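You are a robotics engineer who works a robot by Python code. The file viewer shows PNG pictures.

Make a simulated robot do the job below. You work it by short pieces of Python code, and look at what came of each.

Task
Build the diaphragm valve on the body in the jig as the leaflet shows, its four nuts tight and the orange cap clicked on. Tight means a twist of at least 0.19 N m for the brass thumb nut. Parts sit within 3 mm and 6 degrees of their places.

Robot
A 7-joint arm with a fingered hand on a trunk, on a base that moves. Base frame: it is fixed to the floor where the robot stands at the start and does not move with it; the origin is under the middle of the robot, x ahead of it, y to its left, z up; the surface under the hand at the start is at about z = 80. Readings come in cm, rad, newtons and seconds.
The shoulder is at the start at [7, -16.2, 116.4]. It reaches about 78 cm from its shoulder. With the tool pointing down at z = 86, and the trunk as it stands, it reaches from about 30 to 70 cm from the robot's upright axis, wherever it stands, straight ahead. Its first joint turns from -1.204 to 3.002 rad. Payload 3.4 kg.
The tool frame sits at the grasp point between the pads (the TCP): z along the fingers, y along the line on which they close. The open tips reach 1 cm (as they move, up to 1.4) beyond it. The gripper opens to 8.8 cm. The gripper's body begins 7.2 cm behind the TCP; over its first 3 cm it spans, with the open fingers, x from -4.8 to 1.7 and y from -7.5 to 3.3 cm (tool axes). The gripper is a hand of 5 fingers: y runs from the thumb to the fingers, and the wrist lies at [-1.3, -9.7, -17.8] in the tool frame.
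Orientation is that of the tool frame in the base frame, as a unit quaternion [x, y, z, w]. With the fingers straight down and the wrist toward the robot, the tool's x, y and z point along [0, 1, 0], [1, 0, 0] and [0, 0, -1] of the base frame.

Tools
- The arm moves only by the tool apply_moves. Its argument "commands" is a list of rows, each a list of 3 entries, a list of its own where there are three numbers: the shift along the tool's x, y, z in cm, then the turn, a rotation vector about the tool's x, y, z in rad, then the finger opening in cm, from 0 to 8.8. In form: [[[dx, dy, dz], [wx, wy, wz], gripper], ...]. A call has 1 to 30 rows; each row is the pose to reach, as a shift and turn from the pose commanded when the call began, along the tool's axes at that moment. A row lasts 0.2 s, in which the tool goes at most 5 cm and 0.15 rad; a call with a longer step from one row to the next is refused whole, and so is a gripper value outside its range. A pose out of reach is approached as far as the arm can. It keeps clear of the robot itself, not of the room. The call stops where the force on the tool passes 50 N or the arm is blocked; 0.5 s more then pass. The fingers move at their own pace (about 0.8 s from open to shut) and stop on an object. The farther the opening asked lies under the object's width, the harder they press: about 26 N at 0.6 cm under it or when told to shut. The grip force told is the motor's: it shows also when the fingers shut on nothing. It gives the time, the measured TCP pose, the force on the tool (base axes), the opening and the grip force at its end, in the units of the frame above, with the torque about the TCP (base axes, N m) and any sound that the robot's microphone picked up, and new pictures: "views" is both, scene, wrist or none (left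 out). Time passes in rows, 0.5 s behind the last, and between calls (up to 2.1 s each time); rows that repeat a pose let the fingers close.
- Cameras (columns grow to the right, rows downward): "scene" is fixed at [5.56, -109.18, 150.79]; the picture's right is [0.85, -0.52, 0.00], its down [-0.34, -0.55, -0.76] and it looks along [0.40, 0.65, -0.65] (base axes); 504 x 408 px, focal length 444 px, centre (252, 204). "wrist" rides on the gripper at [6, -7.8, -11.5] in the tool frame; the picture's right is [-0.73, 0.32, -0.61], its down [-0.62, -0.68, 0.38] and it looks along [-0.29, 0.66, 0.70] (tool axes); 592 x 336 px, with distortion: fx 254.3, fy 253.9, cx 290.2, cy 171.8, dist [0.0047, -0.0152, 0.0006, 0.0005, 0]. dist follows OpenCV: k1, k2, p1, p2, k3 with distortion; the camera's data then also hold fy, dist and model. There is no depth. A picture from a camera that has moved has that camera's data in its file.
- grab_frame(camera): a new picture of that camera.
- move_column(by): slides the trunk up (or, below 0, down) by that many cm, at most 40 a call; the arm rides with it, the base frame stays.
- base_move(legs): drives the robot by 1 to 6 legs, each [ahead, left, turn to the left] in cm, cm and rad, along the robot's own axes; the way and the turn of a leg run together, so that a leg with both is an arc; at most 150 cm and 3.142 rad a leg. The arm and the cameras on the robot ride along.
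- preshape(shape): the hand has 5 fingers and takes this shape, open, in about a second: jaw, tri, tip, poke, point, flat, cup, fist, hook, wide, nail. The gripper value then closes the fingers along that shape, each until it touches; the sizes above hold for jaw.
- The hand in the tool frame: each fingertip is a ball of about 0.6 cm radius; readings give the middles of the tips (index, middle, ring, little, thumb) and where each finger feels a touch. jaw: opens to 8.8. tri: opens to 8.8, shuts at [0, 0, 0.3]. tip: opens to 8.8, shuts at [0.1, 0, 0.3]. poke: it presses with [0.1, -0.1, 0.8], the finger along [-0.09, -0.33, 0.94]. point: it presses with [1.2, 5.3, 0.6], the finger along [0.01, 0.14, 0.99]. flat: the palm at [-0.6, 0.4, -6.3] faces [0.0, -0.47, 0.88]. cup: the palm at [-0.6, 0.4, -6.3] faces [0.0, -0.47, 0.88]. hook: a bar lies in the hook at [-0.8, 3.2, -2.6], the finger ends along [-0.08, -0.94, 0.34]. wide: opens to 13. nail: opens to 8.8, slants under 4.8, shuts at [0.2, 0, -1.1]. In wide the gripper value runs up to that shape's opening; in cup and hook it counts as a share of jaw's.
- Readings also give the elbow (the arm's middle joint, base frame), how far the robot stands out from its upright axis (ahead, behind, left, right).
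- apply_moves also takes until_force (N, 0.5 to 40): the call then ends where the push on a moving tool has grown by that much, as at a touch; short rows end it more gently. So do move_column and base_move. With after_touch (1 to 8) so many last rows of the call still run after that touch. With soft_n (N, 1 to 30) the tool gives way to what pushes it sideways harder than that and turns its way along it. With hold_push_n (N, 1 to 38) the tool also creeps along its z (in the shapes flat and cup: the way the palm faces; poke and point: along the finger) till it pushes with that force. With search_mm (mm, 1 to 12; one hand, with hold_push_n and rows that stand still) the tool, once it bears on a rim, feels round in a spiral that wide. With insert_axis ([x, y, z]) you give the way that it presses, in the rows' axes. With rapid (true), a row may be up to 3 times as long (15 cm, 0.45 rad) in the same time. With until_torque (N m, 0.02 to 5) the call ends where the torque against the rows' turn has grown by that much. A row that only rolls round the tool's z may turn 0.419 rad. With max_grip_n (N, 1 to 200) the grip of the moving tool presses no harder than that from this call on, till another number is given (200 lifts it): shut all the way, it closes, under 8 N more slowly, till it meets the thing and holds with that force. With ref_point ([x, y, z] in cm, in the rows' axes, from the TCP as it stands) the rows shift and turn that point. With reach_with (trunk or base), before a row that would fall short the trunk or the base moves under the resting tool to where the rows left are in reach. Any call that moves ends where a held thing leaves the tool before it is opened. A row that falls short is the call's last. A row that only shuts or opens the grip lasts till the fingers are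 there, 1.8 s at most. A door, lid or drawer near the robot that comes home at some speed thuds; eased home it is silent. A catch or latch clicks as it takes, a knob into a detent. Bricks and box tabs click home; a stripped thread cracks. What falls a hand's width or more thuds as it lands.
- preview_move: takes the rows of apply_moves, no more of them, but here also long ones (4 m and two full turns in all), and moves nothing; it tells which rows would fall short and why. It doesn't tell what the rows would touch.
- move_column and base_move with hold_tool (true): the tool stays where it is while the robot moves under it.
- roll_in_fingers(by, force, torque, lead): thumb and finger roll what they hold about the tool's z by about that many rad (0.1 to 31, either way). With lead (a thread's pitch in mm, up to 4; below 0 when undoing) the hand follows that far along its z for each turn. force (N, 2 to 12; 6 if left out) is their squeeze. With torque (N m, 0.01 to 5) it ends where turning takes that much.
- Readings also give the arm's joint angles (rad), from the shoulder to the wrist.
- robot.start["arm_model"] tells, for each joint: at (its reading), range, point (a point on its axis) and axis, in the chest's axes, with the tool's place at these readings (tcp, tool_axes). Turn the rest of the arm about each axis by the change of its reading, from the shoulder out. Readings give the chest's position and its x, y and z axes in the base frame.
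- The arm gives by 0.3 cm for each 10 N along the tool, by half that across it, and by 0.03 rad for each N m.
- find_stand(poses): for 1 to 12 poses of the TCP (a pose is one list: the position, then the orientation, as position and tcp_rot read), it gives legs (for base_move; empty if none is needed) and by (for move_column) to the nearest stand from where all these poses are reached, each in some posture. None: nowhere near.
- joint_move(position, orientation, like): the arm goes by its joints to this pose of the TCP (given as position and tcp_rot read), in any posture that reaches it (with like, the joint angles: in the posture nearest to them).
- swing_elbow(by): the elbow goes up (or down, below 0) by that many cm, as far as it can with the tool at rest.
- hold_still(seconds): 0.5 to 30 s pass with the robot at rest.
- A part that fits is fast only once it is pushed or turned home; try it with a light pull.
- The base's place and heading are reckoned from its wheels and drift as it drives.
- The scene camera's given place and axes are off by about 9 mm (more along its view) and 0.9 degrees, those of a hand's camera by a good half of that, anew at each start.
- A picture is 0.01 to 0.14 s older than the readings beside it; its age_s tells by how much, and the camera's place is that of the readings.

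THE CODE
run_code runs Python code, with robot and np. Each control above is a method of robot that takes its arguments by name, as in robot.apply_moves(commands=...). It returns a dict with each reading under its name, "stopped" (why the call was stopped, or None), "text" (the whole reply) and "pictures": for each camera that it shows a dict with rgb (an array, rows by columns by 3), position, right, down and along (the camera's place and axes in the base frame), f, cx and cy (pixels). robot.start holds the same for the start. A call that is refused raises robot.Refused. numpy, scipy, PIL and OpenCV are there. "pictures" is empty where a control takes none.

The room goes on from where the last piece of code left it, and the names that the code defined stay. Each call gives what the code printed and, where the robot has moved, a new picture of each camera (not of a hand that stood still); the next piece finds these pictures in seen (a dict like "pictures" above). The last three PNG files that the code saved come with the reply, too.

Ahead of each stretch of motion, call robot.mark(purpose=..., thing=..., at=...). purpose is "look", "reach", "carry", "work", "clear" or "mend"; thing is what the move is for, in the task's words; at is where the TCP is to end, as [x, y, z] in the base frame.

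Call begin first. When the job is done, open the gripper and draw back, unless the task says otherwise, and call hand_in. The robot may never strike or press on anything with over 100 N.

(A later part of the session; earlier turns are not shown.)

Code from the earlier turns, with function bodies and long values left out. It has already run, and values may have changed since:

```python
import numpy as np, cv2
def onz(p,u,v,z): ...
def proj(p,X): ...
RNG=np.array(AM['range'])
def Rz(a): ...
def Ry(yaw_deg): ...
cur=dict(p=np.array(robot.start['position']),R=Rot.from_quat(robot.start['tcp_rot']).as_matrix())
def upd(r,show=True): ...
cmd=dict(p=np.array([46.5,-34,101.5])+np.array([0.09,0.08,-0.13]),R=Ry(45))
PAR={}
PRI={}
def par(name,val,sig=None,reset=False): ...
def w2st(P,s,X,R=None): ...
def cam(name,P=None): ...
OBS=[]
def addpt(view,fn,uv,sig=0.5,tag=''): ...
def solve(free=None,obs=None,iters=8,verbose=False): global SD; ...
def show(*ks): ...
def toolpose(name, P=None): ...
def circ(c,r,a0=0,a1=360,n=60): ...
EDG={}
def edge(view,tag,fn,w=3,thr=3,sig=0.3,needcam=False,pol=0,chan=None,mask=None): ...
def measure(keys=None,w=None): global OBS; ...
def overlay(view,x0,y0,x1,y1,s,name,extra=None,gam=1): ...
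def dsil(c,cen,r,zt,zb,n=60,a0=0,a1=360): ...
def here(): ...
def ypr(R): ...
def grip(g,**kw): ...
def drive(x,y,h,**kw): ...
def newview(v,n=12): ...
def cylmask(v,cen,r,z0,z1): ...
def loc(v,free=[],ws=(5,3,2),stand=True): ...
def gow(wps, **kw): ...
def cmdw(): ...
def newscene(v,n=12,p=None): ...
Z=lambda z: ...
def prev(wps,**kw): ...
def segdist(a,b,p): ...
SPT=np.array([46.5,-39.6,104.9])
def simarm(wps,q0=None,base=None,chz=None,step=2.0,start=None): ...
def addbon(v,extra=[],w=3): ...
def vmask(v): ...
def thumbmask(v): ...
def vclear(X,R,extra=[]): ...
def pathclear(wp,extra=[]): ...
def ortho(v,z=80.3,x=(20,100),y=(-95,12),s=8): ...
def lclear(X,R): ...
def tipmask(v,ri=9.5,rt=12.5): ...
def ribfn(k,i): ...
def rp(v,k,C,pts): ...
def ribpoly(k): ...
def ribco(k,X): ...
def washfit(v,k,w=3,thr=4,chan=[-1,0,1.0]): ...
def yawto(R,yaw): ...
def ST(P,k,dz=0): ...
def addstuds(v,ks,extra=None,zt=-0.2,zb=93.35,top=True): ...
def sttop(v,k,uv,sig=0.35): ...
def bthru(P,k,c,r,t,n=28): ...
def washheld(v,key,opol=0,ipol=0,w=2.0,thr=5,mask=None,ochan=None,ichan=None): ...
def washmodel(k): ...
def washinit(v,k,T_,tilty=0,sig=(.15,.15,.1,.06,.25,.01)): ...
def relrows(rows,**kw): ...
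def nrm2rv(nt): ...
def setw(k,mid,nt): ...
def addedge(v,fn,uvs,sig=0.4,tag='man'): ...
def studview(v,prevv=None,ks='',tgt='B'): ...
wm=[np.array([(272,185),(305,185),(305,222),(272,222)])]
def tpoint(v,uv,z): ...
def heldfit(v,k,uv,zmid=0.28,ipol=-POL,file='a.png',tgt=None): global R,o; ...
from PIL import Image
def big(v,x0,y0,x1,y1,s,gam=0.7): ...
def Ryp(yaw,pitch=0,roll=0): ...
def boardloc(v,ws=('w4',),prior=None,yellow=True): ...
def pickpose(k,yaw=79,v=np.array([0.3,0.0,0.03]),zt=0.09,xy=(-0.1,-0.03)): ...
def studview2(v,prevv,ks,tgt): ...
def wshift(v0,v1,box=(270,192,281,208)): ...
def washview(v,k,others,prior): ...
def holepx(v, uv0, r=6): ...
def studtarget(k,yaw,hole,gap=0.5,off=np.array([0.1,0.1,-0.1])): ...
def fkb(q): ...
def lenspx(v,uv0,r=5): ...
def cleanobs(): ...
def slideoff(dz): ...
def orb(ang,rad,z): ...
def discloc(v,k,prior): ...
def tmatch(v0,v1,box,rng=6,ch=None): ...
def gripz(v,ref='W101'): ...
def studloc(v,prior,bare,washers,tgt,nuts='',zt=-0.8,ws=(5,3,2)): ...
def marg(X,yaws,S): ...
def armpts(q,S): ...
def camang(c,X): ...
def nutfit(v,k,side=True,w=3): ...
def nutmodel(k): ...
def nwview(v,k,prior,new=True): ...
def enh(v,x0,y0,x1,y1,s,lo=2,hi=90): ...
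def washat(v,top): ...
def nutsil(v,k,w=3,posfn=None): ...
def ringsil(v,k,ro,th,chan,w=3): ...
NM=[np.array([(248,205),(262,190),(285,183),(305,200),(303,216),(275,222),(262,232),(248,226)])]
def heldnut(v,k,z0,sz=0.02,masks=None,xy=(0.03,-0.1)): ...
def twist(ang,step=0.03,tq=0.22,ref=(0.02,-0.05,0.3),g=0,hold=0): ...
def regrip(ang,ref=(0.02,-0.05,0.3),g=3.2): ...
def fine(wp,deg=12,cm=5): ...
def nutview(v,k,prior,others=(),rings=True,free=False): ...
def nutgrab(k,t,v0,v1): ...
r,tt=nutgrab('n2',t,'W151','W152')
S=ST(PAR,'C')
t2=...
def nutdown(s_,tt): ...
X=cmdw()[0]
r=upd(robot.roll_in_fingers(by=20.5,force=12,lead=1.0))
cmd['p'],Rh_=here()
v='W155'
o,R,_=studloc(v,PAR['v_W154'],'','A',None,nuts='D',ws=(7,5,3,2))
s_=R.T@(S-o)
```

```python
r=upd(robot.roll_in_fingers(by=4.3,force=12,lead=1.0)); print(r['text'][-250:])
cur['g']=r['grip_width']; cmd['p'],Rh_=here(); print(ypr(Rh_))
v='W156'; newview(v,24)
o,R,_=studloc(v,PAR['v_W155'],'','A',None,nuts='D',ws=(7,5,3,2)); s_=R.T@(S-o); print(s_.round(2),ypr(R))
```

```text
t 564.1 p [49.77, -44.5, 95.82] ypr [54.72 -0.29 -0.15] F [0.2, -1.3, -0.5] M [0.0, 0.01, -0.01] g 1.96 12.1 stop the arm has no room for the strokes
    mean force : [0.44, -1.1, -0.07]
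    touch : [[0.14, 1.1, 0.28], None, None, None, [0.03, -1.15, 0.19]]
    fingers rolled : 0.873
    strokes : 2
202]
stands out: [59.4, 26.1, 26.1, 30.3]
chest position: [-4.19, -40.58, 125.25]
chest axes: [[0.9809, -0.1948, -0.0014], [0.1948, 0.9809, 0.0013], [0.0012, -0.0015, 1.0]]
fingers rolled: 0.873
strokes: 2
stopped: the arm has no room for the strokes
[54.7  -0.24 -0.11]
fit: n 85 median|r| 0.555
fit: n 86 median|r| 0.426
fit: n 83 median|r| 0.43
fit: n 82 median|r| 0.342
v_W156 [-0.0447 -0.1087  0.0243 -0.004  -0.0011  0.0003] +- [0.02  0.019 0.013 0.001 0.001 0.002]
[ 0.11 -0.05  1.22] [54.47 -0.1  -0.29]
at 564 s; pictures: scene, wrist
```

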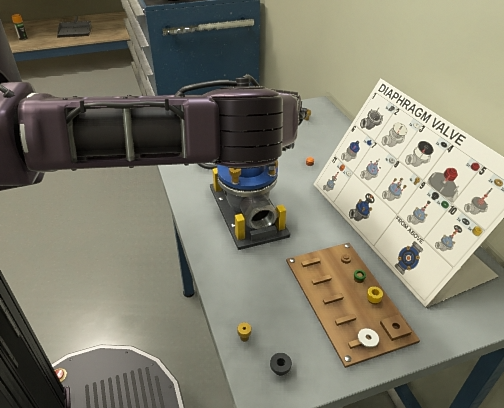

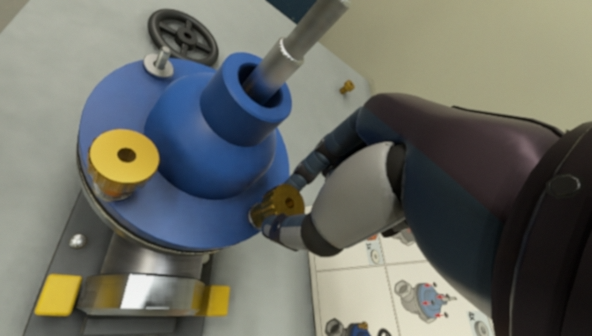

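```python
cmd['R']=w2st(PAR,cur['stand'],S,Ry(54.5))[1]
r=grip(0,max_grip_n=200)
newview('W157',12)
ref=(0.08,-0.06,0.3)
print(robot.preview_move(commands=[[[0,0,0],[0,0,0.05*i],0] for i in range(1,19)])['text'][:40])
r=twist(0.85,0.05,0.26,ref=ref)
newview('W158',12)
Image.fromarray(np.hstack([enh(v,250,178,305,230,12,2,80) for v in('W157','W158')])).save('a.png')
```

```text
t 564.8 p [49.77, -44.53, 95.81] ypr [54.72 -0.18 -0.18] F [0.2, -1.4, 0.3] M [0.01, -0.05, -0.02] g 1.71 25.7 stop None
    mean force : [0.99, -1.52, -0.02]
    touch : [[0.11, 1.2, 0.31], None, None, None, [-0.01, -1.16, 0.1]]
    joints allow a turn about the tool's z of : [0.0, -1.047]
every row is in reach
fingertips at the 
t 569.6 p [49.95, -44.53, 96.0] ypr [17.41 -0.37  0.27] F [2.1, -0.6, 0.7] M [0.0, -0.02, 0.26] g 1.53 25.7 stop stopped in row 14: the torque grew by the amount asked; the commanded pose is now the measured one
    touch : [[0.01, 1.1, 0.32], None, None, None, [0.1, -1.21, 0.14]]
    joints allow a turn about the tool's z of : [1.745, -0.349]
    stopped in row 14 : the torque grew by the amount asked; the commanded pose is now the measured one
at 570 s; pictures: scene, wrist, a.png
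```

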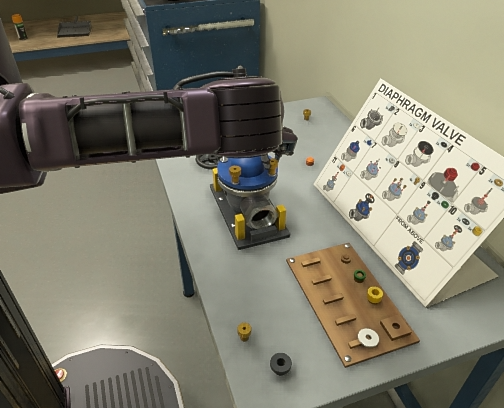

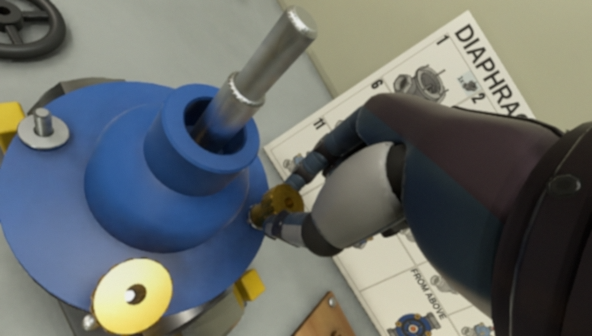

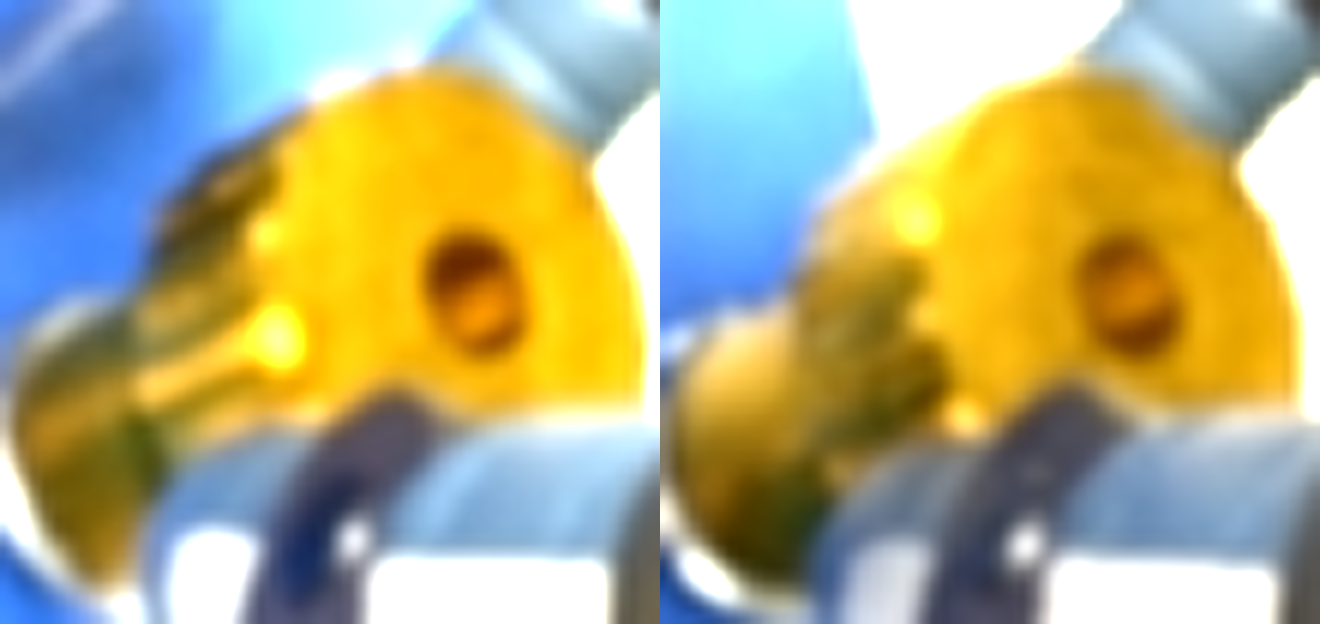

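```python
SG=np.array([[x,y,h] for x in (10,13,16) for y in (-44,-40,-36,-32) for h in (-0.05,0.1,0.25,0.4)])
SG=SG[(np.hypot(SG[:,0]-25,SG[:,1]+79)>34)]
def margz(X,yaws,zs): return np.max([marg(np.array(X,float),yaws,np.c_[SG,np.full(len(SG),z)]) for z in zs],0)
cols={}
Ap=ST(PAR,'A')+[0,0,1.4]
cols['A']=np.max([np.minimum(margz(Ap,(215,),(z,)),margz(Ap,(180,),(z,))) for z in (124,130,136)],0)
cols['n3']=margz([28.3,-69.7,83],(40,90,130),(130,))
cols['gland']=margz([29.5,-78,83],(0,40,90),(130,))
cols['green']=margz([54.7,-69.9,82.3],(20,80),(130,))
cols['disc']=margz([46.4,-81.4,82.2],(79,),(124,130))
cols['wheel']=margz([49.1,-16.4,81.5],(30,70,110),(118,124,130))
cols['cap']=margz([71,-31.4,81],(0,40,80),(118,124))
tab=np.c_[SG,np.array(list(cols.values())).T]; print(list(cols)); print(tab[np.argsort(-tab[:,3:].min(1))[:14]].round(2))
SF=np.array([[x,y,h,124] for x in (12,15,18) for y in (-24,-20,-16,-12) for h in (0.2,0.35,0.5)]); Bp=ST(PAR,'B')+[0,0,1.4]
tab=np.c_[SF,marg(np.array([84.8,-11.4,82.7]),(20,),SF),marg(np.array([84.8,-11.4,82.7]),(60,),SF),marg(Bp,(145,),SF),marg(Bp,(100,),SF)]
print(tab[np.argsort(-np.minimum(tab[:,4:6].max(1),tab[:,6:].min(1)))[:10]].round(2))
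```

```text
['A', 'n3', 'gland', 'green', 'disc', 'wheel', 'cap']
[[ 16.   -36.     0.1    0.27   0.76   0.64   0.89   0.31   0.57   0.82]
 [ 16.   -40.     0.1    0.27   0.63   0.8    0.79   0.42   0.46   0.71]
 [ 16.   -44.     0.25   0.27   0.55   0.82   0.73   0.69   0.49   0.78]
 [ 16.   -44.     0.4    0.27   0.59   0.68   0.93   0.62   0.68   0.87]
 [ 13.   -40.     0.25   0.26   0.68   0.72   0.85   0.37   0.62   0.85]
 [ 16.   -36.    -0.05   0.25   0.74   0.85   0.93   0.32   0.44   0.67]
 [ 16.   -36.     0.25   0.27   0.8    0.56   0.49   0.25   0.71   0.85]
 [ 13.   -36.     0.4    0.27   0.81   0.43   0.38   0.25   0.81   0.87]
 [ 13.   -44.     0.25   0.24   0.56   0.84   0.75   0.35   0.5    0.74]
 [ 13.   -36.     0.1    0.23   0.78   0.71   0.98   0.28   0.58   0.76]
 [ 13.   -40.     0.1    0.22   0.65   0.79   0.87   0.4    0.47   0.71]
 [ 10.   -36.     0.25   0.21   0.84   0.56   1.03   0.22   0.68   0.87]
 [ 13.   -36.    -0.05   0.2    0.77   0.92   1.02   0.29   0.44   0.61]
 [ 10.   -40.     0.25   0.2    0.71   0.71   0.94   0.32   0.61   0.79]]
[[ 18.   -12.     0.5  124.     0.86   0.78   0.36   0.42]
 [ 18.   -12.     0.35 124.     0.86   0.53   0.34   0.42]
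 [ 15.   -20.     0.5  124.     0.75  -1.09   0.37   0.32]
 [ 18.   -16.     0.5  124.     0.82   0.74   0.4    0.31]
 [ 18.   -20.     0.5  124.     0.79   0.66   0.33   0.22]
 [ 18.   -16.     0.35 124.     0.82   0.44   0.18   0.32]
 [ 15.   -16.     0.5  124.     0.85  -1.03   0.17   0.41]
 [ 15.   -12.     0.5  124.     0.87   0.17   0.17   0.49]
 [ 12.   -20.     0.5  124.     0.17  -1.32   0.17   0.42]
 [ 18.   -20.     0.35 124.     0.51   0.17   0.15   0.24]]
at 570 s; pictures: none, as the robot has not moved
```

```python
SG=np.array([[x,y,h] for x in (14,17,20) for y in (-42,-38,-34,-30) for h in (0.1,0.25,0.4,0.55)])
SG=SG[(np.hypot(SG[:,0]-25,SG[:,1]+79)>34)]
cols={}
cols['n4']=margz([84.8,-11.4,82.7],(0,25),(108,114,120)); ok=cols['n4']>0.03; SG=SG[ok]; cols['n4']=cols['n4'][ok]; print(len(SG))
cols['A']=np.max([np.minimum(margz(Ap,(215,),(z,)),margz(Ap,(180,),(z,))) for z in (124,130,136)],0)
cols['B']=np.max([np.minimum(margz(Bp,(140,),(z,)),margz(Bp,(100,),(z,))) for z in (124,130,136)],0)
cols['n3']=margz([28.3,-69.7,83],(40,90,130),(130,))
cols['gland']=margz([29.5,-78,83],(0,40,90),(124,130,))
cols['green']=margz([54.7,-69.9,82.3],(20,80),(130,))
cols['disc']=margz([46.4,-81.4,82.2],(79,),(118,124,130))
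cols['wheel']=margz([49.1,-16.4,81.5],(30,70,110),(118,124,130))
cols['cap']=margz([71,-31.4,81],(0,40,80),(118,124))
cols['cen']=margz([46.5,-39.6,103],(40,80,120),(130,136))
tab=np.c_[SG,np.array(list(cols.values())).T]; print(list(cols)); print(tab[np.argsort(-tab[:,3:].min(1))[:16]].round(2))
```

```text
19
['n4', 'A', 'B', 'n3', 'gland', 'green', 'disc', 'wheel', 'cap', 'cen']
[[ 20.   -30.     0.1    0.23   0.27   0.43   0.75   0.42   0.42   0.15   0.7    0.83   0.2 ]
 [ 20.   -34.     0.25   0.36   0.27   0.36   0.77   0.47   0.45   0.24   0.73   0.87   0.12]
 [ 17.   -38.     0.55   0.62   0.27   0.34   0.5    0.31   0.69   0.23   0.87   0.91   0.1 ]
 [ 17.   -34.     0.4    0.54   0.27   0.39   0.84   0.35   0.13   0.08   0.86   0.87   0.16]
 [ 20.   -38.     0.4    0.42   0.27   0.31   0.66   0.45   0.79   0.38   0.76   0.87   0.06]
 [ 20.   -42.     0.55   0.32   0.31   0.28   0.62   0.41   0.81   0.39   0.8    0.91   0.03]
 [ 20.   -34.     0.55   0.67   0.27   0.26   0.55   0.2    0.59   0.12   0.75   0.93   0.02]
 [ 20.   -38.     0.55   0.62   0.28   0.26   0.51   0.29   0.67   0.26   0.86   0.94   0.01]
 [ 17.   -30.     0.25   0.17   0.26   0.46   0.78   0.32   0.34   0.     0.81   0.87   0.23]
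 [ 20.   -30.     0.25   0.52   0.27   0.36   0.84   0.31   0.39  -0.01   0.79   0.87   0.13]
 [ 20.   -30.     0.4    0.67   0.27   0.31   0.81   0.19   0.    -0.05   0.75   0.88   0.08]
 [ 20.   -34.     0.4    0.6    0.27   0.3    0.83   0.33  -0.08   0.1    0.83   0.87   0.06]
 [ 14.   -34.     0.55   0.51   0.27   0.44   0.81   0.22  -0.11   0.05   0.87   0.87   0.21]
 [ 17.   -30.     0.4    0.65   0.27   0.4    0.78   0.2    0.2   -0.13   0.83   0.87   0.18]
 [ 20.   -30.     0.55   0.66   0.25   0.28   0.68   0.09   0.32  -0.14   0.67   0.93   0.05]
 [ 17.   -30.     0.55   0.62   0.27   0.36   0.67   0.12  -0.15  -0.2    0.75   0.91   0.14]]
at 570 s; pictures: none, as the robot has not moved
```

```python
def armclear(o_):
    return dict(upper=round(min(segdist(P[2],P[3],SPT) for X,q,e,P in o_),1),fore=round(min(segdist(P[3],P[5],SPT) for X,q,e,P in o_),1),err=round(max(e for X,q,e,P in o_),2),marg=round(min(np.minimum(q-RNG[:,0],RNG[:,1]-q).min() for X,q,e,P in o_),2))
pc,Rc_=cmdw()
pre=[(pc+[0,-0.3,3],Ry(17)),(np.array([49,-50,105.]),Ry(10)),(np.array([46,-60,110.]),Ry(0))]
o1=simarm(pre,step=1); q1=o1[-1][1]; print(armclear(o1),q1.round(2))
N4=np.array([84.8,-11.4,83.1]); SB=ST(PAR,'B')
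for F in ((17,-17,0.5),(18,-13,0.45),(18,-12,0.35)):
    Qr=Rz(F[2]+0.202); p1=Qr@(pre[-1][0]-[-4.08,-40.43,0])+[F[0],F[1],0]; R1=Qr@pre[-1][1]
    a=simarm([(N4+[-2,0,8],Ry(25)),(N4,Ry(25))],q0=q1,base=F,chz=124,start=(p1,R1),step=1)
    b=simarm([(N4+[-2,0,8],Ry(25)),(np.array([66,-24,100.]),Ry(80)),(SB+[2,1,7],Ry(135)),(SB+[0,0,1.3],Ry(140)),(SB+[0,0,1.3],Ry(95))],q0=a[-1][1],base=F,chz=124,start=(N4,Ry(25)),step=1)
    print(F,p1.round(1),armclear(a),a[-1][3][3].round(0),armclear(b),b[-12][1].round(2),b[-12][3][3].round(0))
print(PAR['lTL'],PAR['nut4'])
```

```text
{'upper': np.float64(40.2), 'fore': np.float64(14.4), 'err': np.float64(0.0), 'marg': np.float64(0.42)} [ 1.98  0.72 -2.    1.95  1.19 -1.    1.19]
(17, -17, 0.5) [ 67.9   0.4 110. ] {'upper': np.float64(18.3), 'fore': np.float64(21.0), 'err': np.float64(0.0), 'marg': np.float64(0.42)} [ 61. -30. 117.] {'upper': np.float64(18.5), 'fore': np.float64(13.0), 'err': np.float64(1.73), 'marg': np.float64(0.02)} [ 1.4   1.83 -1.76  2.1   2.09 -1.34 -1.82] [ 41. -57. 124.]
(18, -13, 0.45) [ 69.7   1.8 110. ] {'upper': np.float64(19.3), 'fore': np.float64(21.6), 'err': np.float64(0.0), 'marg': np.float64(0.41)} [ 61. -30. 117.] {'upper': np.float64(19.1), 'fore': np.float64(13.0), 'err': np.float64(1.8), 'marg': np.float64(0.02)} [ 1.15  1.85 -1.57  2.05  2.14 -1.34 -1.96] [ 40. -54. 127.]
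(18, -12, 0.35) [ 70.9  -2.4 110. ] {'upper': np.float64(18.9), 'fore': np.float64(20.7), 'err': np.float64(0.0), 'marg': np.float64(0.42)} [ 60. -29. 117.] {'upper': np.float64(19.0), 'fore': np.float64(13.0), 'err': np.float64(4.12), 'marg': np.float64(0.02)} [ 1.19  1.73 -1.56  2.01  2.11 -1.39 -1.93] [ 39. -54. 125.]
[ 80.07328113 -41.31066327 106.67179344] [ 84.90368346 -11.2562037   83.16207516]
at 570 s; pictures: none, as the robot has not moved
```

```python
robot.mark(purpose='clear',thing='brass thumb nut',at=[46,-60,110])
r=grip(3.6)
pc,Rc_=cmdw()
wp=[(pc+[0,-0.3,3],Rc_,3.8),(np.array([49,-50,105.]),Ry(10),4.2),(np.array([46,-60,110.]),Ry(0),4.2)]
pathclear(wp)
r=gow(wp,v=3.6)
newscene('S159',32); Image.fromarray(big('S159',205,110,295,215,9,0.8)).save('a.png')
robot.mark(purpose='reach',thing='brass thumb nut',at=[84.8,-11.4,83.1])
r=drive(17,-17,0.5)
print(cmdw()[0],ypr(cmdw()[1]),r['elbow'],r['joint angles'])
```

```text
t 570.9 p [49.85, -44.57, 95.95] ypr [17.15 -0.07  0.48] F [-0.1, 0.8, 0.2] M [0.01, -0.02, 0.02] g 3.64 0.0 stop None
    mean force : [0.3, 0.44, -0.32]
    joints allow a turn about the tool's z of : [1.745, -0.349]
clear [(1.7, 0), (3.1, 0), (9.4, 0)] elbow 40.2 fore 14.4
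t 573.0 p [45.9, -60.3, 109.96] ypr [ 0.32 -0.41  0.4 ] F [-0.2, 0.2, -0.5] M [0.01, 0.02, -0.02] g 4.12 0.1 stop None
    joints allow a turn about the tool's z of : [1.571, -1.745]
t 575.7 p [67.92, 0.82, 109.78] ypr [40.31 -0.12  0.56] F [0.2, 0.3, 0.2] M [-0.03, 0.0, 0.02] g 4.12 0.0 stop None
   base [16.61, -17.27, 0.505]
[ 68.24825035   0.81743161 109.83502273] [40.21 -0.14  0.47] [59.81, -32.06, 133.28] [1.979, 0.721, -2.0, 1.943, 1.192, -0.991, 1.189]
at 576 s; pictures: scene, wrist, a.png
```

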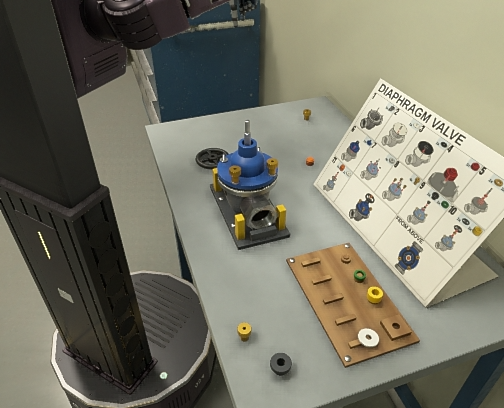

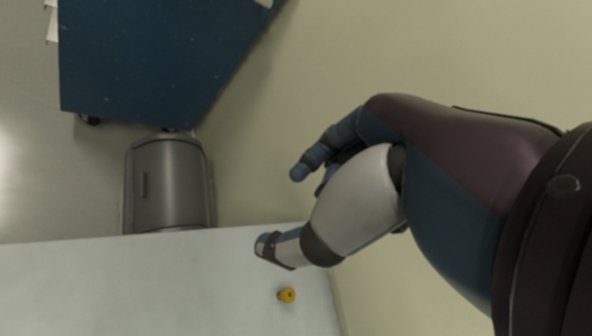

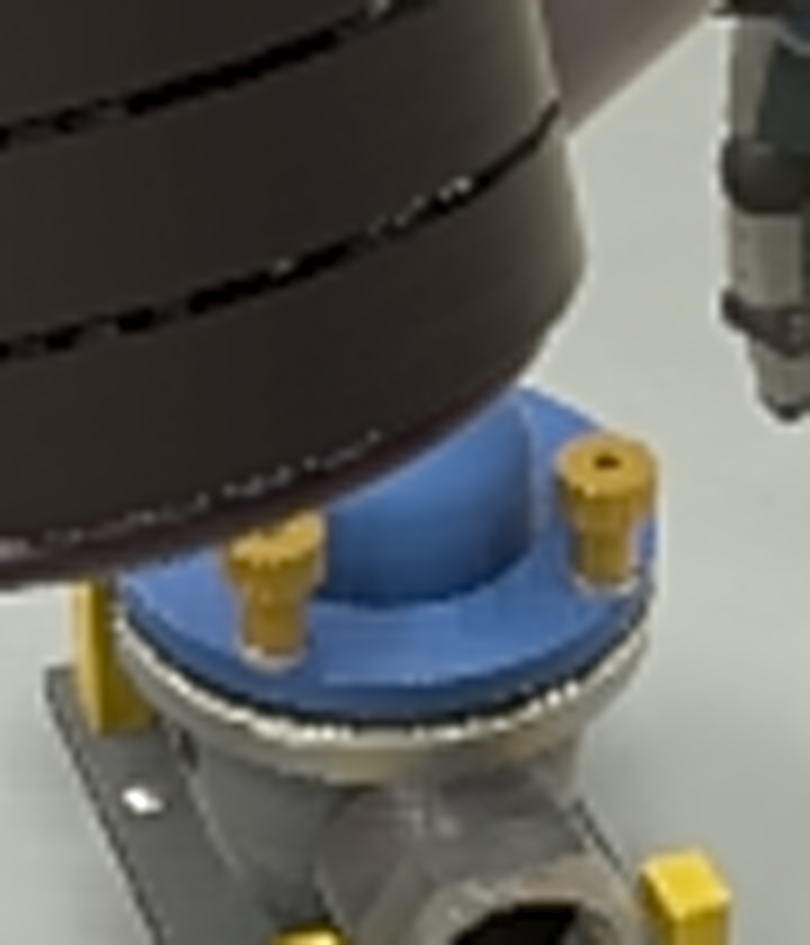

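```python
v='W160'; newview(v,24)
Image.fromarray(big(v,240,200,360,336,7,0.9)).save('a.png')
c=cam(v)
print(onz(c,290,295,83.24).round(2),proj(c,PAR['nut4'][None]))
for uv in ((327,270),(334,300),(343,334),(200,229),(100,236)): print(uv,onz(c,*uv,80.27).round(1))
c=cam('S159')
for uv in ((328,96),(345,116),(360,130)): print(uv,onz(c,*uv,80.27).round(1))
```

```text
[ 85.36 -11.22  83.24] [[287.86936003 296.48871197]]
(327, 270) [ 98.6 -11.8  80.3]
(334, 300) [ 97.4 -17.6  80.3]
(343, 334) [ 96.5 -23.8  80.3]
(200, 229) [75.   4.1 80.3]
(100, 236) [62.2  6.8 80.3]
(328, 96) [100.7  -2.6  80.3]
(345, 116) [ 96.6 -16.2  80.3]
(360, 130) [ 94.9 -25.2  80.3]
at 576 s; pictures: a.png
```

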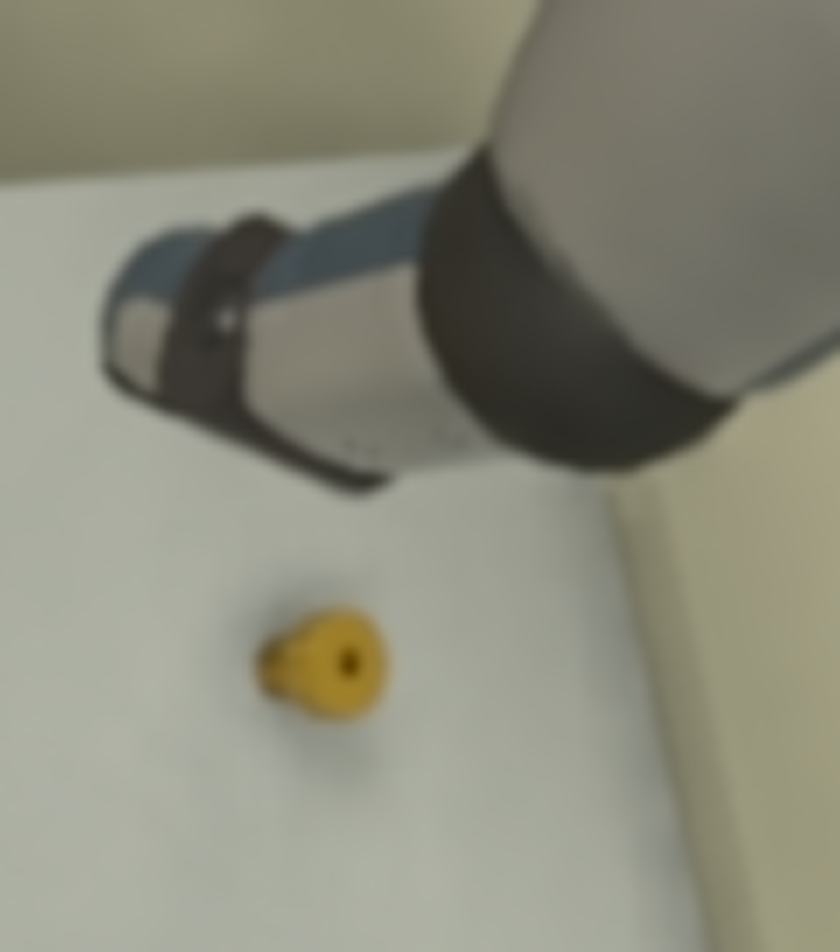

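```python
par('n4',[85.3,-11.25,83.24],[.3,.3,.02],reset=True)
Rn_=Ry(25); Xn=PAR['n4']-Rn_@np.array([0.04,-0.1,-0.15])
wp=[(Xn+[-3,2,9],Ry(28),4.4),(Xn+[0,0,3],Rn_,4.4),(Xn+[0,0,1.5],Rn_,4.4)]
print(armclear(simarm([(w[0],w[1]) for w in wp],step=1)),prev(wp+[(Xn,Rn_,3)])[:200].split('fingertips')[0])
r=gow(wp,v=3.8)
print(r['elbow'],r['chest position'])
v='W161'; newview(v,24)
uv=proj(cam(v),PAR['n4'][None])[0]; print(uv)
overlay(v,200,150,350,280,6,'a.png',extra=nutmodel('n4'))
```

```text
{'upper': np.float64(18.9), 'fore': np.float64(21.5), 'err': np.float64(0.0), 'marg': np.float64(0.42)} every row is in reach

t 578.2 p [85.32, -11.32, 84.64] ypr [25.48 -0.04  0.16] F [-0.6, -0.8, 0.3] M [0.01, 0.0, -0.02] g 4.31 0.0 stop None
    joints allow a turn about the tool's z of : [1.222, 0.0]
[60.9, -30.56, 118.01] [17.05, -16.79, 124.34]
[271.54959558 211.01687501]
at 578 s; pictures: scene, wrist, a.png
```

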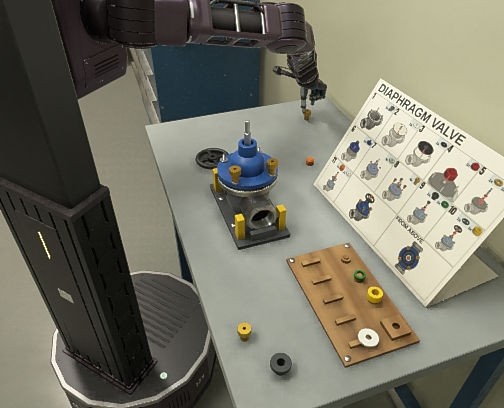

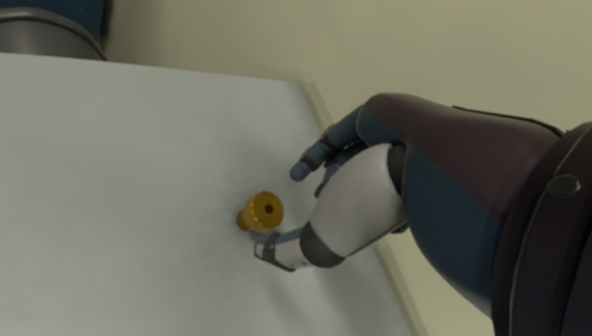

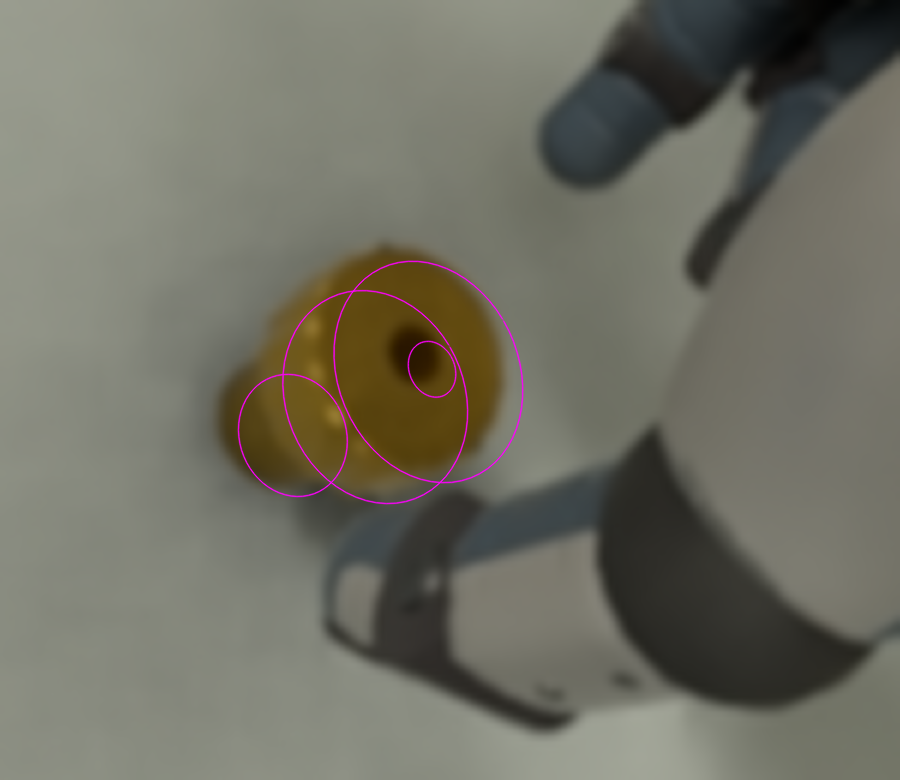

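```python
PRI['v_'+v]=(np.zeros(6),np.array([.4,.4,.12,.001,.001,.001]))
nutsil(v,'n4'); loc(v,stand=False,ws=(7,5,3,2)); o,R=toolpose(v); t=R.T@(PAR['n4']-o); print(t.round(2))
r,tt=nutgrab('n4',t,'W161','W162')
overlay('W162',235,170,315,240,10,'a.png',extra=nutmodel('hn4'),gam=0.7)
S=ST(PAR,'B'); pc=cmdw()[0]
for yb in (140,132):
    RB=Ry(yb); XB=S-RB@np.array([tt[0],tt[1],tt[2]+2.92+1.2])
    wp=[(pc+[0,0,2.5],Ry(25),0),(pc+[-5,-3,12],Ry(40),0),(np.array([64,-26,102.]),Ry(95),0),(XB+[1.8,1.2,2.5],Ry(yb-5),0),(XB+[0,0,0.7],RB,0),(XB,RB,0)]
    pathclear(wp); print(armclear(simarm([(w[0],w[1]) for w in wp],step=1)),[lclear(w[0],w[1])[0] for w in wp],prev(fine(wp+[(XB-[0,0,2.7],RB,0),(XB-[0,0,2.7],Ry(yb-45),0)],20))[:300].split('fingertips')[0])
```

```text
fit: n 59 median|r| 0.239
fit: n 63 median|r| 0.272
fit: n 63 median|r| 0.27
fit: n 63 median|r| 0.269
v_W161 [ 0.0151 -0.2103  0.2063 -0.0001 -0.0005 -0.    ] +- [0.031 0.018 0.033 0.001 0.001 0.001]
[0.22 0.   1.66]
t 579.3 p [85.33, -11.12, 82.89] ypr [25.48 -0.13  0.22] F [-0.5, 0.1, 0.3] M [0.02, -0.02, 0.03] g 3.28 0.0 stop None
    joints allow a turn about the tool's z of : [1.222, 0.0]
t 580.5 p [85.34, -11.14, 82.89] ypr [25.48 -0.1   0.06] F [0.4, -0.7, 0.8] M [0.01, 0.0, 0.01] g 1.99 6.0 stop None
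    mean force : [-0.03, 0.29, 0.16]
    touch : [[-0.05, 0.95, 0.3], None, None, None, [0.09, -1.39, 0.14]]
    joints allow a turn about the tool's z of : [1.222, 0.0]
fit: n 50 median|r| 0.335
fit: n 47 median|r| 0.356
fit: n 46 median|r| 0.357
held [-0.   -0.13 -0.24] [-0.02, 1.42, 0.36] [0.01, -1.65, 0.19]
clear [(32.0, 12), (29.1, 18), (13.5, 18), (5.6, 5), (2.9, 5), (2.8, 5)] elbow 21.5 fore 17.0
{'upper': np.float64(19.0), 'fore': np.float64(16.8), 'err': np.float64(1.25), 'marg': np.float64(0.02)} [np.float64(-14.95), np.float64(-6.27), np.float64(11.5), np.float64(18.61), np.float64(19.01), np.float64(18.66)] every row is in reach

clear [(32.0, 12), (29.1, 18), (13.5, 18), (5.8, 5), (3.1, 5), (3.0, 5)] elbow 21.5 fore 16.6
{'upper': np.float64(19.0), 'fore': np.float64(16.3), 'err': np.float64(0.65), 'marg': np.float64(0.02)} [np.float64(-14.95), np.float64(-6.27), np.float64(11.5), np.float64(18.89), np.float64(19.26), np.float64(18.91)] every row is in reach
at 580 s; pictures: scene, wrist, a.png
```

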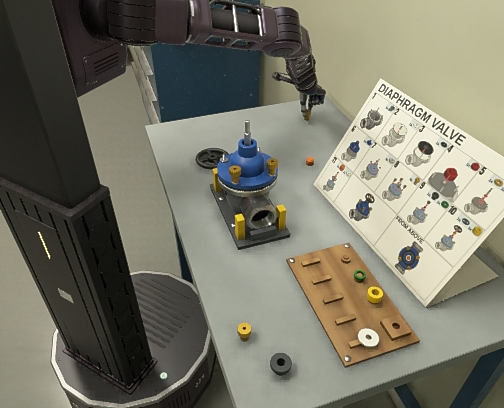

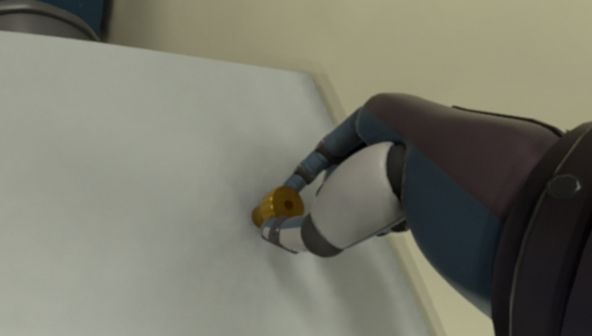

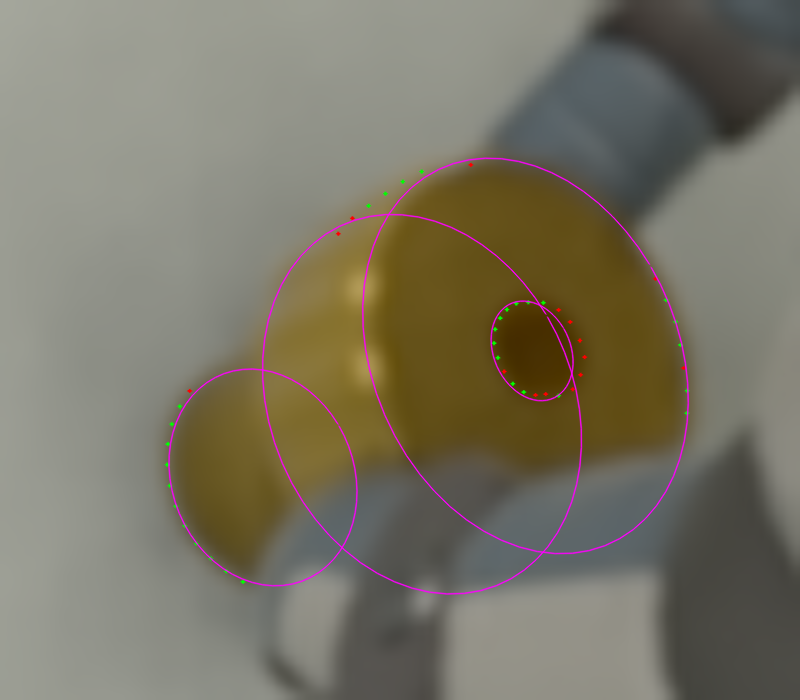

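```python
RB=Ry(140); XB=S-RB@np.array([tt[0],tt[1],tt[2]+2.92+1.1])
wp=[(pc+[0,0,2.5],Ry(25),0),(pc+[-5,-3,12],Ry(40),0),(np.array([64,-26,102.]),Ry(95),0),(XB+[1.8,1.2,2.5],Ry(135),0),(XB+[0,0,0.7],RB,0),(XB,RB,0)]
robot.mark(purpose='carry',thing='brass thumb nut',at=[float(x) for x in XB-[0,0,2.1]])
r=gow(wp,v=3.4,w=0.13)
print(r['joint angles'],r['elbow'])
v='W163'; newview(v,32)
overlay(v,0,0,340,336,3,'b.png',extra=[circ(ST(PAR,k),0.21,0,359) for k in 'AB']+nutmodel('nD')+nutmodel('nC'))
```

```text
t 585.7 p [51.13, -36.41, 98.65] ypr [140.41  -0.05  -0.15] F [-0.3, 0.3, -0.7] M [0.01, -0.02, 0.0] g 1.87 6.4 stop None
    touch : [[-0.01, 1.14, 0.25], None, None, None, [0.02, -1.32, 0.18]]
    joints allow a turn about the tool's z of : [1.396, -0.175]
[1.492, 1.868, -1.831, 2.131, 2.061, -1.386, -1.82] [39.79, -56.99, 124.88]
at 586 s; pictures: scene, wrist, b.png
```

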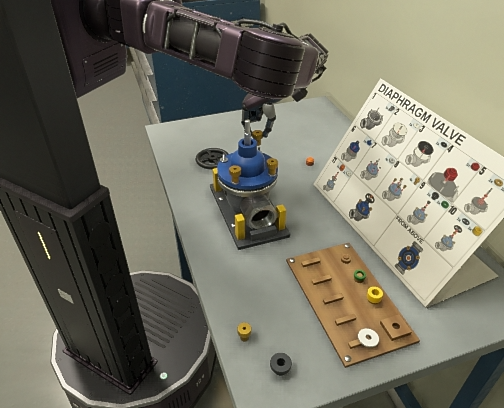

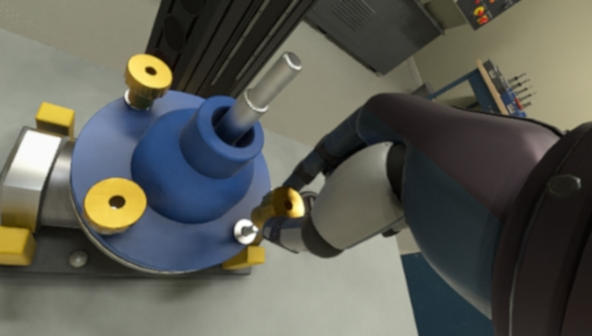

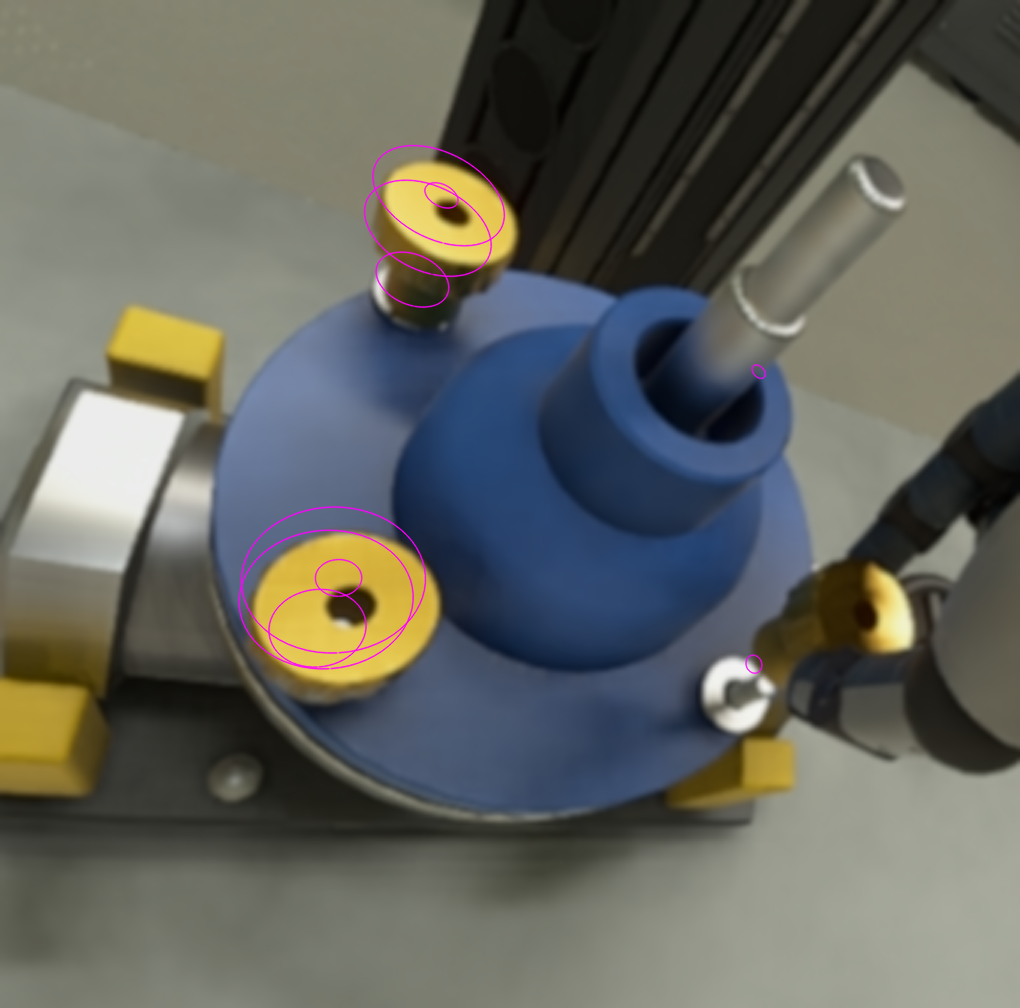

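```python
stn='st%d'%cur['stand']
PRI['v_'+v]=(np.zeros(6),np.array([.05,.05,.15,.002,.002,.002]))
addpt(v,'nC',(351/3-0.5,606/3-0.5),0.5,'man'); addpt(v,'nD',(452/3-0.5,212/3-0.5),0.5,'man'); addpt(v,(lambda P:ST(P,'B')[None]-[0,0,1.36]),(738/3-0.5,695/3-0.5),0.5,'man')
PRI[stn]=(PAR[stn].copy(),np.array([1,1,.004]))
solve(free=['v_'+v,stn]); OBS[:]=[ob for ob in OBS if not(ob['view']==v and ob['tag']=='man')]; show(stn,'v_'+v)
def valveloc(v,prior,washers='',nuts='',tgtw=None,ws=(6,4,3,2),sig=(.15,.15,.1,.002,.002,.002),extra=[]):
    PRI['v_'+v]=(np.array(prior,float).copy(),np.array(sig)); PAR['v_'+v][:]=PRI['v_'+v][0]
    mk=[cylmask(v,ST(PAR,k),1.05,92.9,93.5) for k in washers+(tgtw or '')]+[cylmask(v,ST(PAR,k),1.45,92.9,96.5) for k in nuts]
    addbon(v,wm+mk+extra)
    for k in washers: edge(v,'wsh'+k,(lambda P,c,k=k:dsil(c,ST(P,k),P['wad'][0],93.38,93.0,40)),needcam=True,w=3,thr=8,chan=[1,0,-1],pol=0,mask=[cylmask(v,ST(PAR,k),0.4,93.3,94.9)]+extra,sig=0.6)
    for k in nuts:
        nutfit(v,'n'+k,0)
        for sfx in ('_i','_f','_n'): EDG[(v,'n'+k+sfx)]['mask']=extra+[cylmask(v,PAR['bo'],0.8,97,105)]+([cylmask(v,PAR['bo'],2.05,95,99.5)] if np.linalg.norm(cam(v)['position'][:2]-ST(PAR,k)[:2])>np.linalg.norm(cam(v)['position'][:2]-PAR['bo'][:2])+2 else [])
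    loc(v,stand=False,ws=ws); return toolpose(v)
o,R=valveloc(v,PAR['v_'+v],'','CD','B',extra=NM)
PRI['nC']=(PAR['nC'].copy(),np.array([.03,.03,.1])); PRI['nD']=(PAR['nD'].copy(),np.array([.03,.03,.1]))
for vv in ('W153','W154'): nutfit(vv,'nD',0); measure(lambda k:k[0]==vv and k[1].startswith('nD'),w=3)
solve(free=['nC','nD','v_'+v]); show('nC','nD','v_'+v)
o,R=toolpose(v); s_=R.T@(S-o); print(s_.round(2),ypr(R))
t2=heldnut(v,'hn4b',tt[2],0.03); print(t2.round(2))
overlay(v,225,170,315,250,10,'a.png',extra=nutmodel('hn4b')+[circ(S,0.21,0,359),circ([S[0],S[1],93.38],0.876,0,359),circ([S[0],S[1],93.38],0.3,0,359)],gam=0.7)
overlay(v,40,30,320,290,4,'b.png')
```

```text
fit: n 115 median|r| 0.344
st7 [ 0.1215  0.1142 -0.0019] +- [0.04  0.056 0.002]
v_W163 [-0.0893 -0.0721  0.2653 -0.0016  0.0027  0.002 ] +- [0.046 0.045 0.089 0.002 0.002 0.002]
fit: n 163 median|r| 0.261
fit: n 188 median|r| 0.221
fit: n 189 median|r| 0.224
fit: n 189 median|r| 0.224
v_W163 [-0.5757 -0.0568 -0.1421 -0.0011  0.0006 -0.0004] +- [0.01  0.012 0.011 0.001 0.001 0.001]
fit: n 309 median|r| 0.158
nC [ 49.659 -44.486  96.332] +- [0.01  0.008 0.025]
nD [ 41.574 -42.797  96.359] +- [0.002 0.003 0.007]
v_W163 [-0.6012 -0.0387 -0.1175 -0.0026  0.0003 -0.0015] +- [0.017 0.02  0.013 0.001 0.001 0.001]
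[-0.4  -0.45  3.78] [140.18   0.12  -0.03]
fit: n 46 median|r| 0.473
fit: n 46 median|r| 0.388
fit: n 45 median|r| 0.334
[-0.02 -0.13 -0.26]
at 586 s; pictures: a.png, b.png
```

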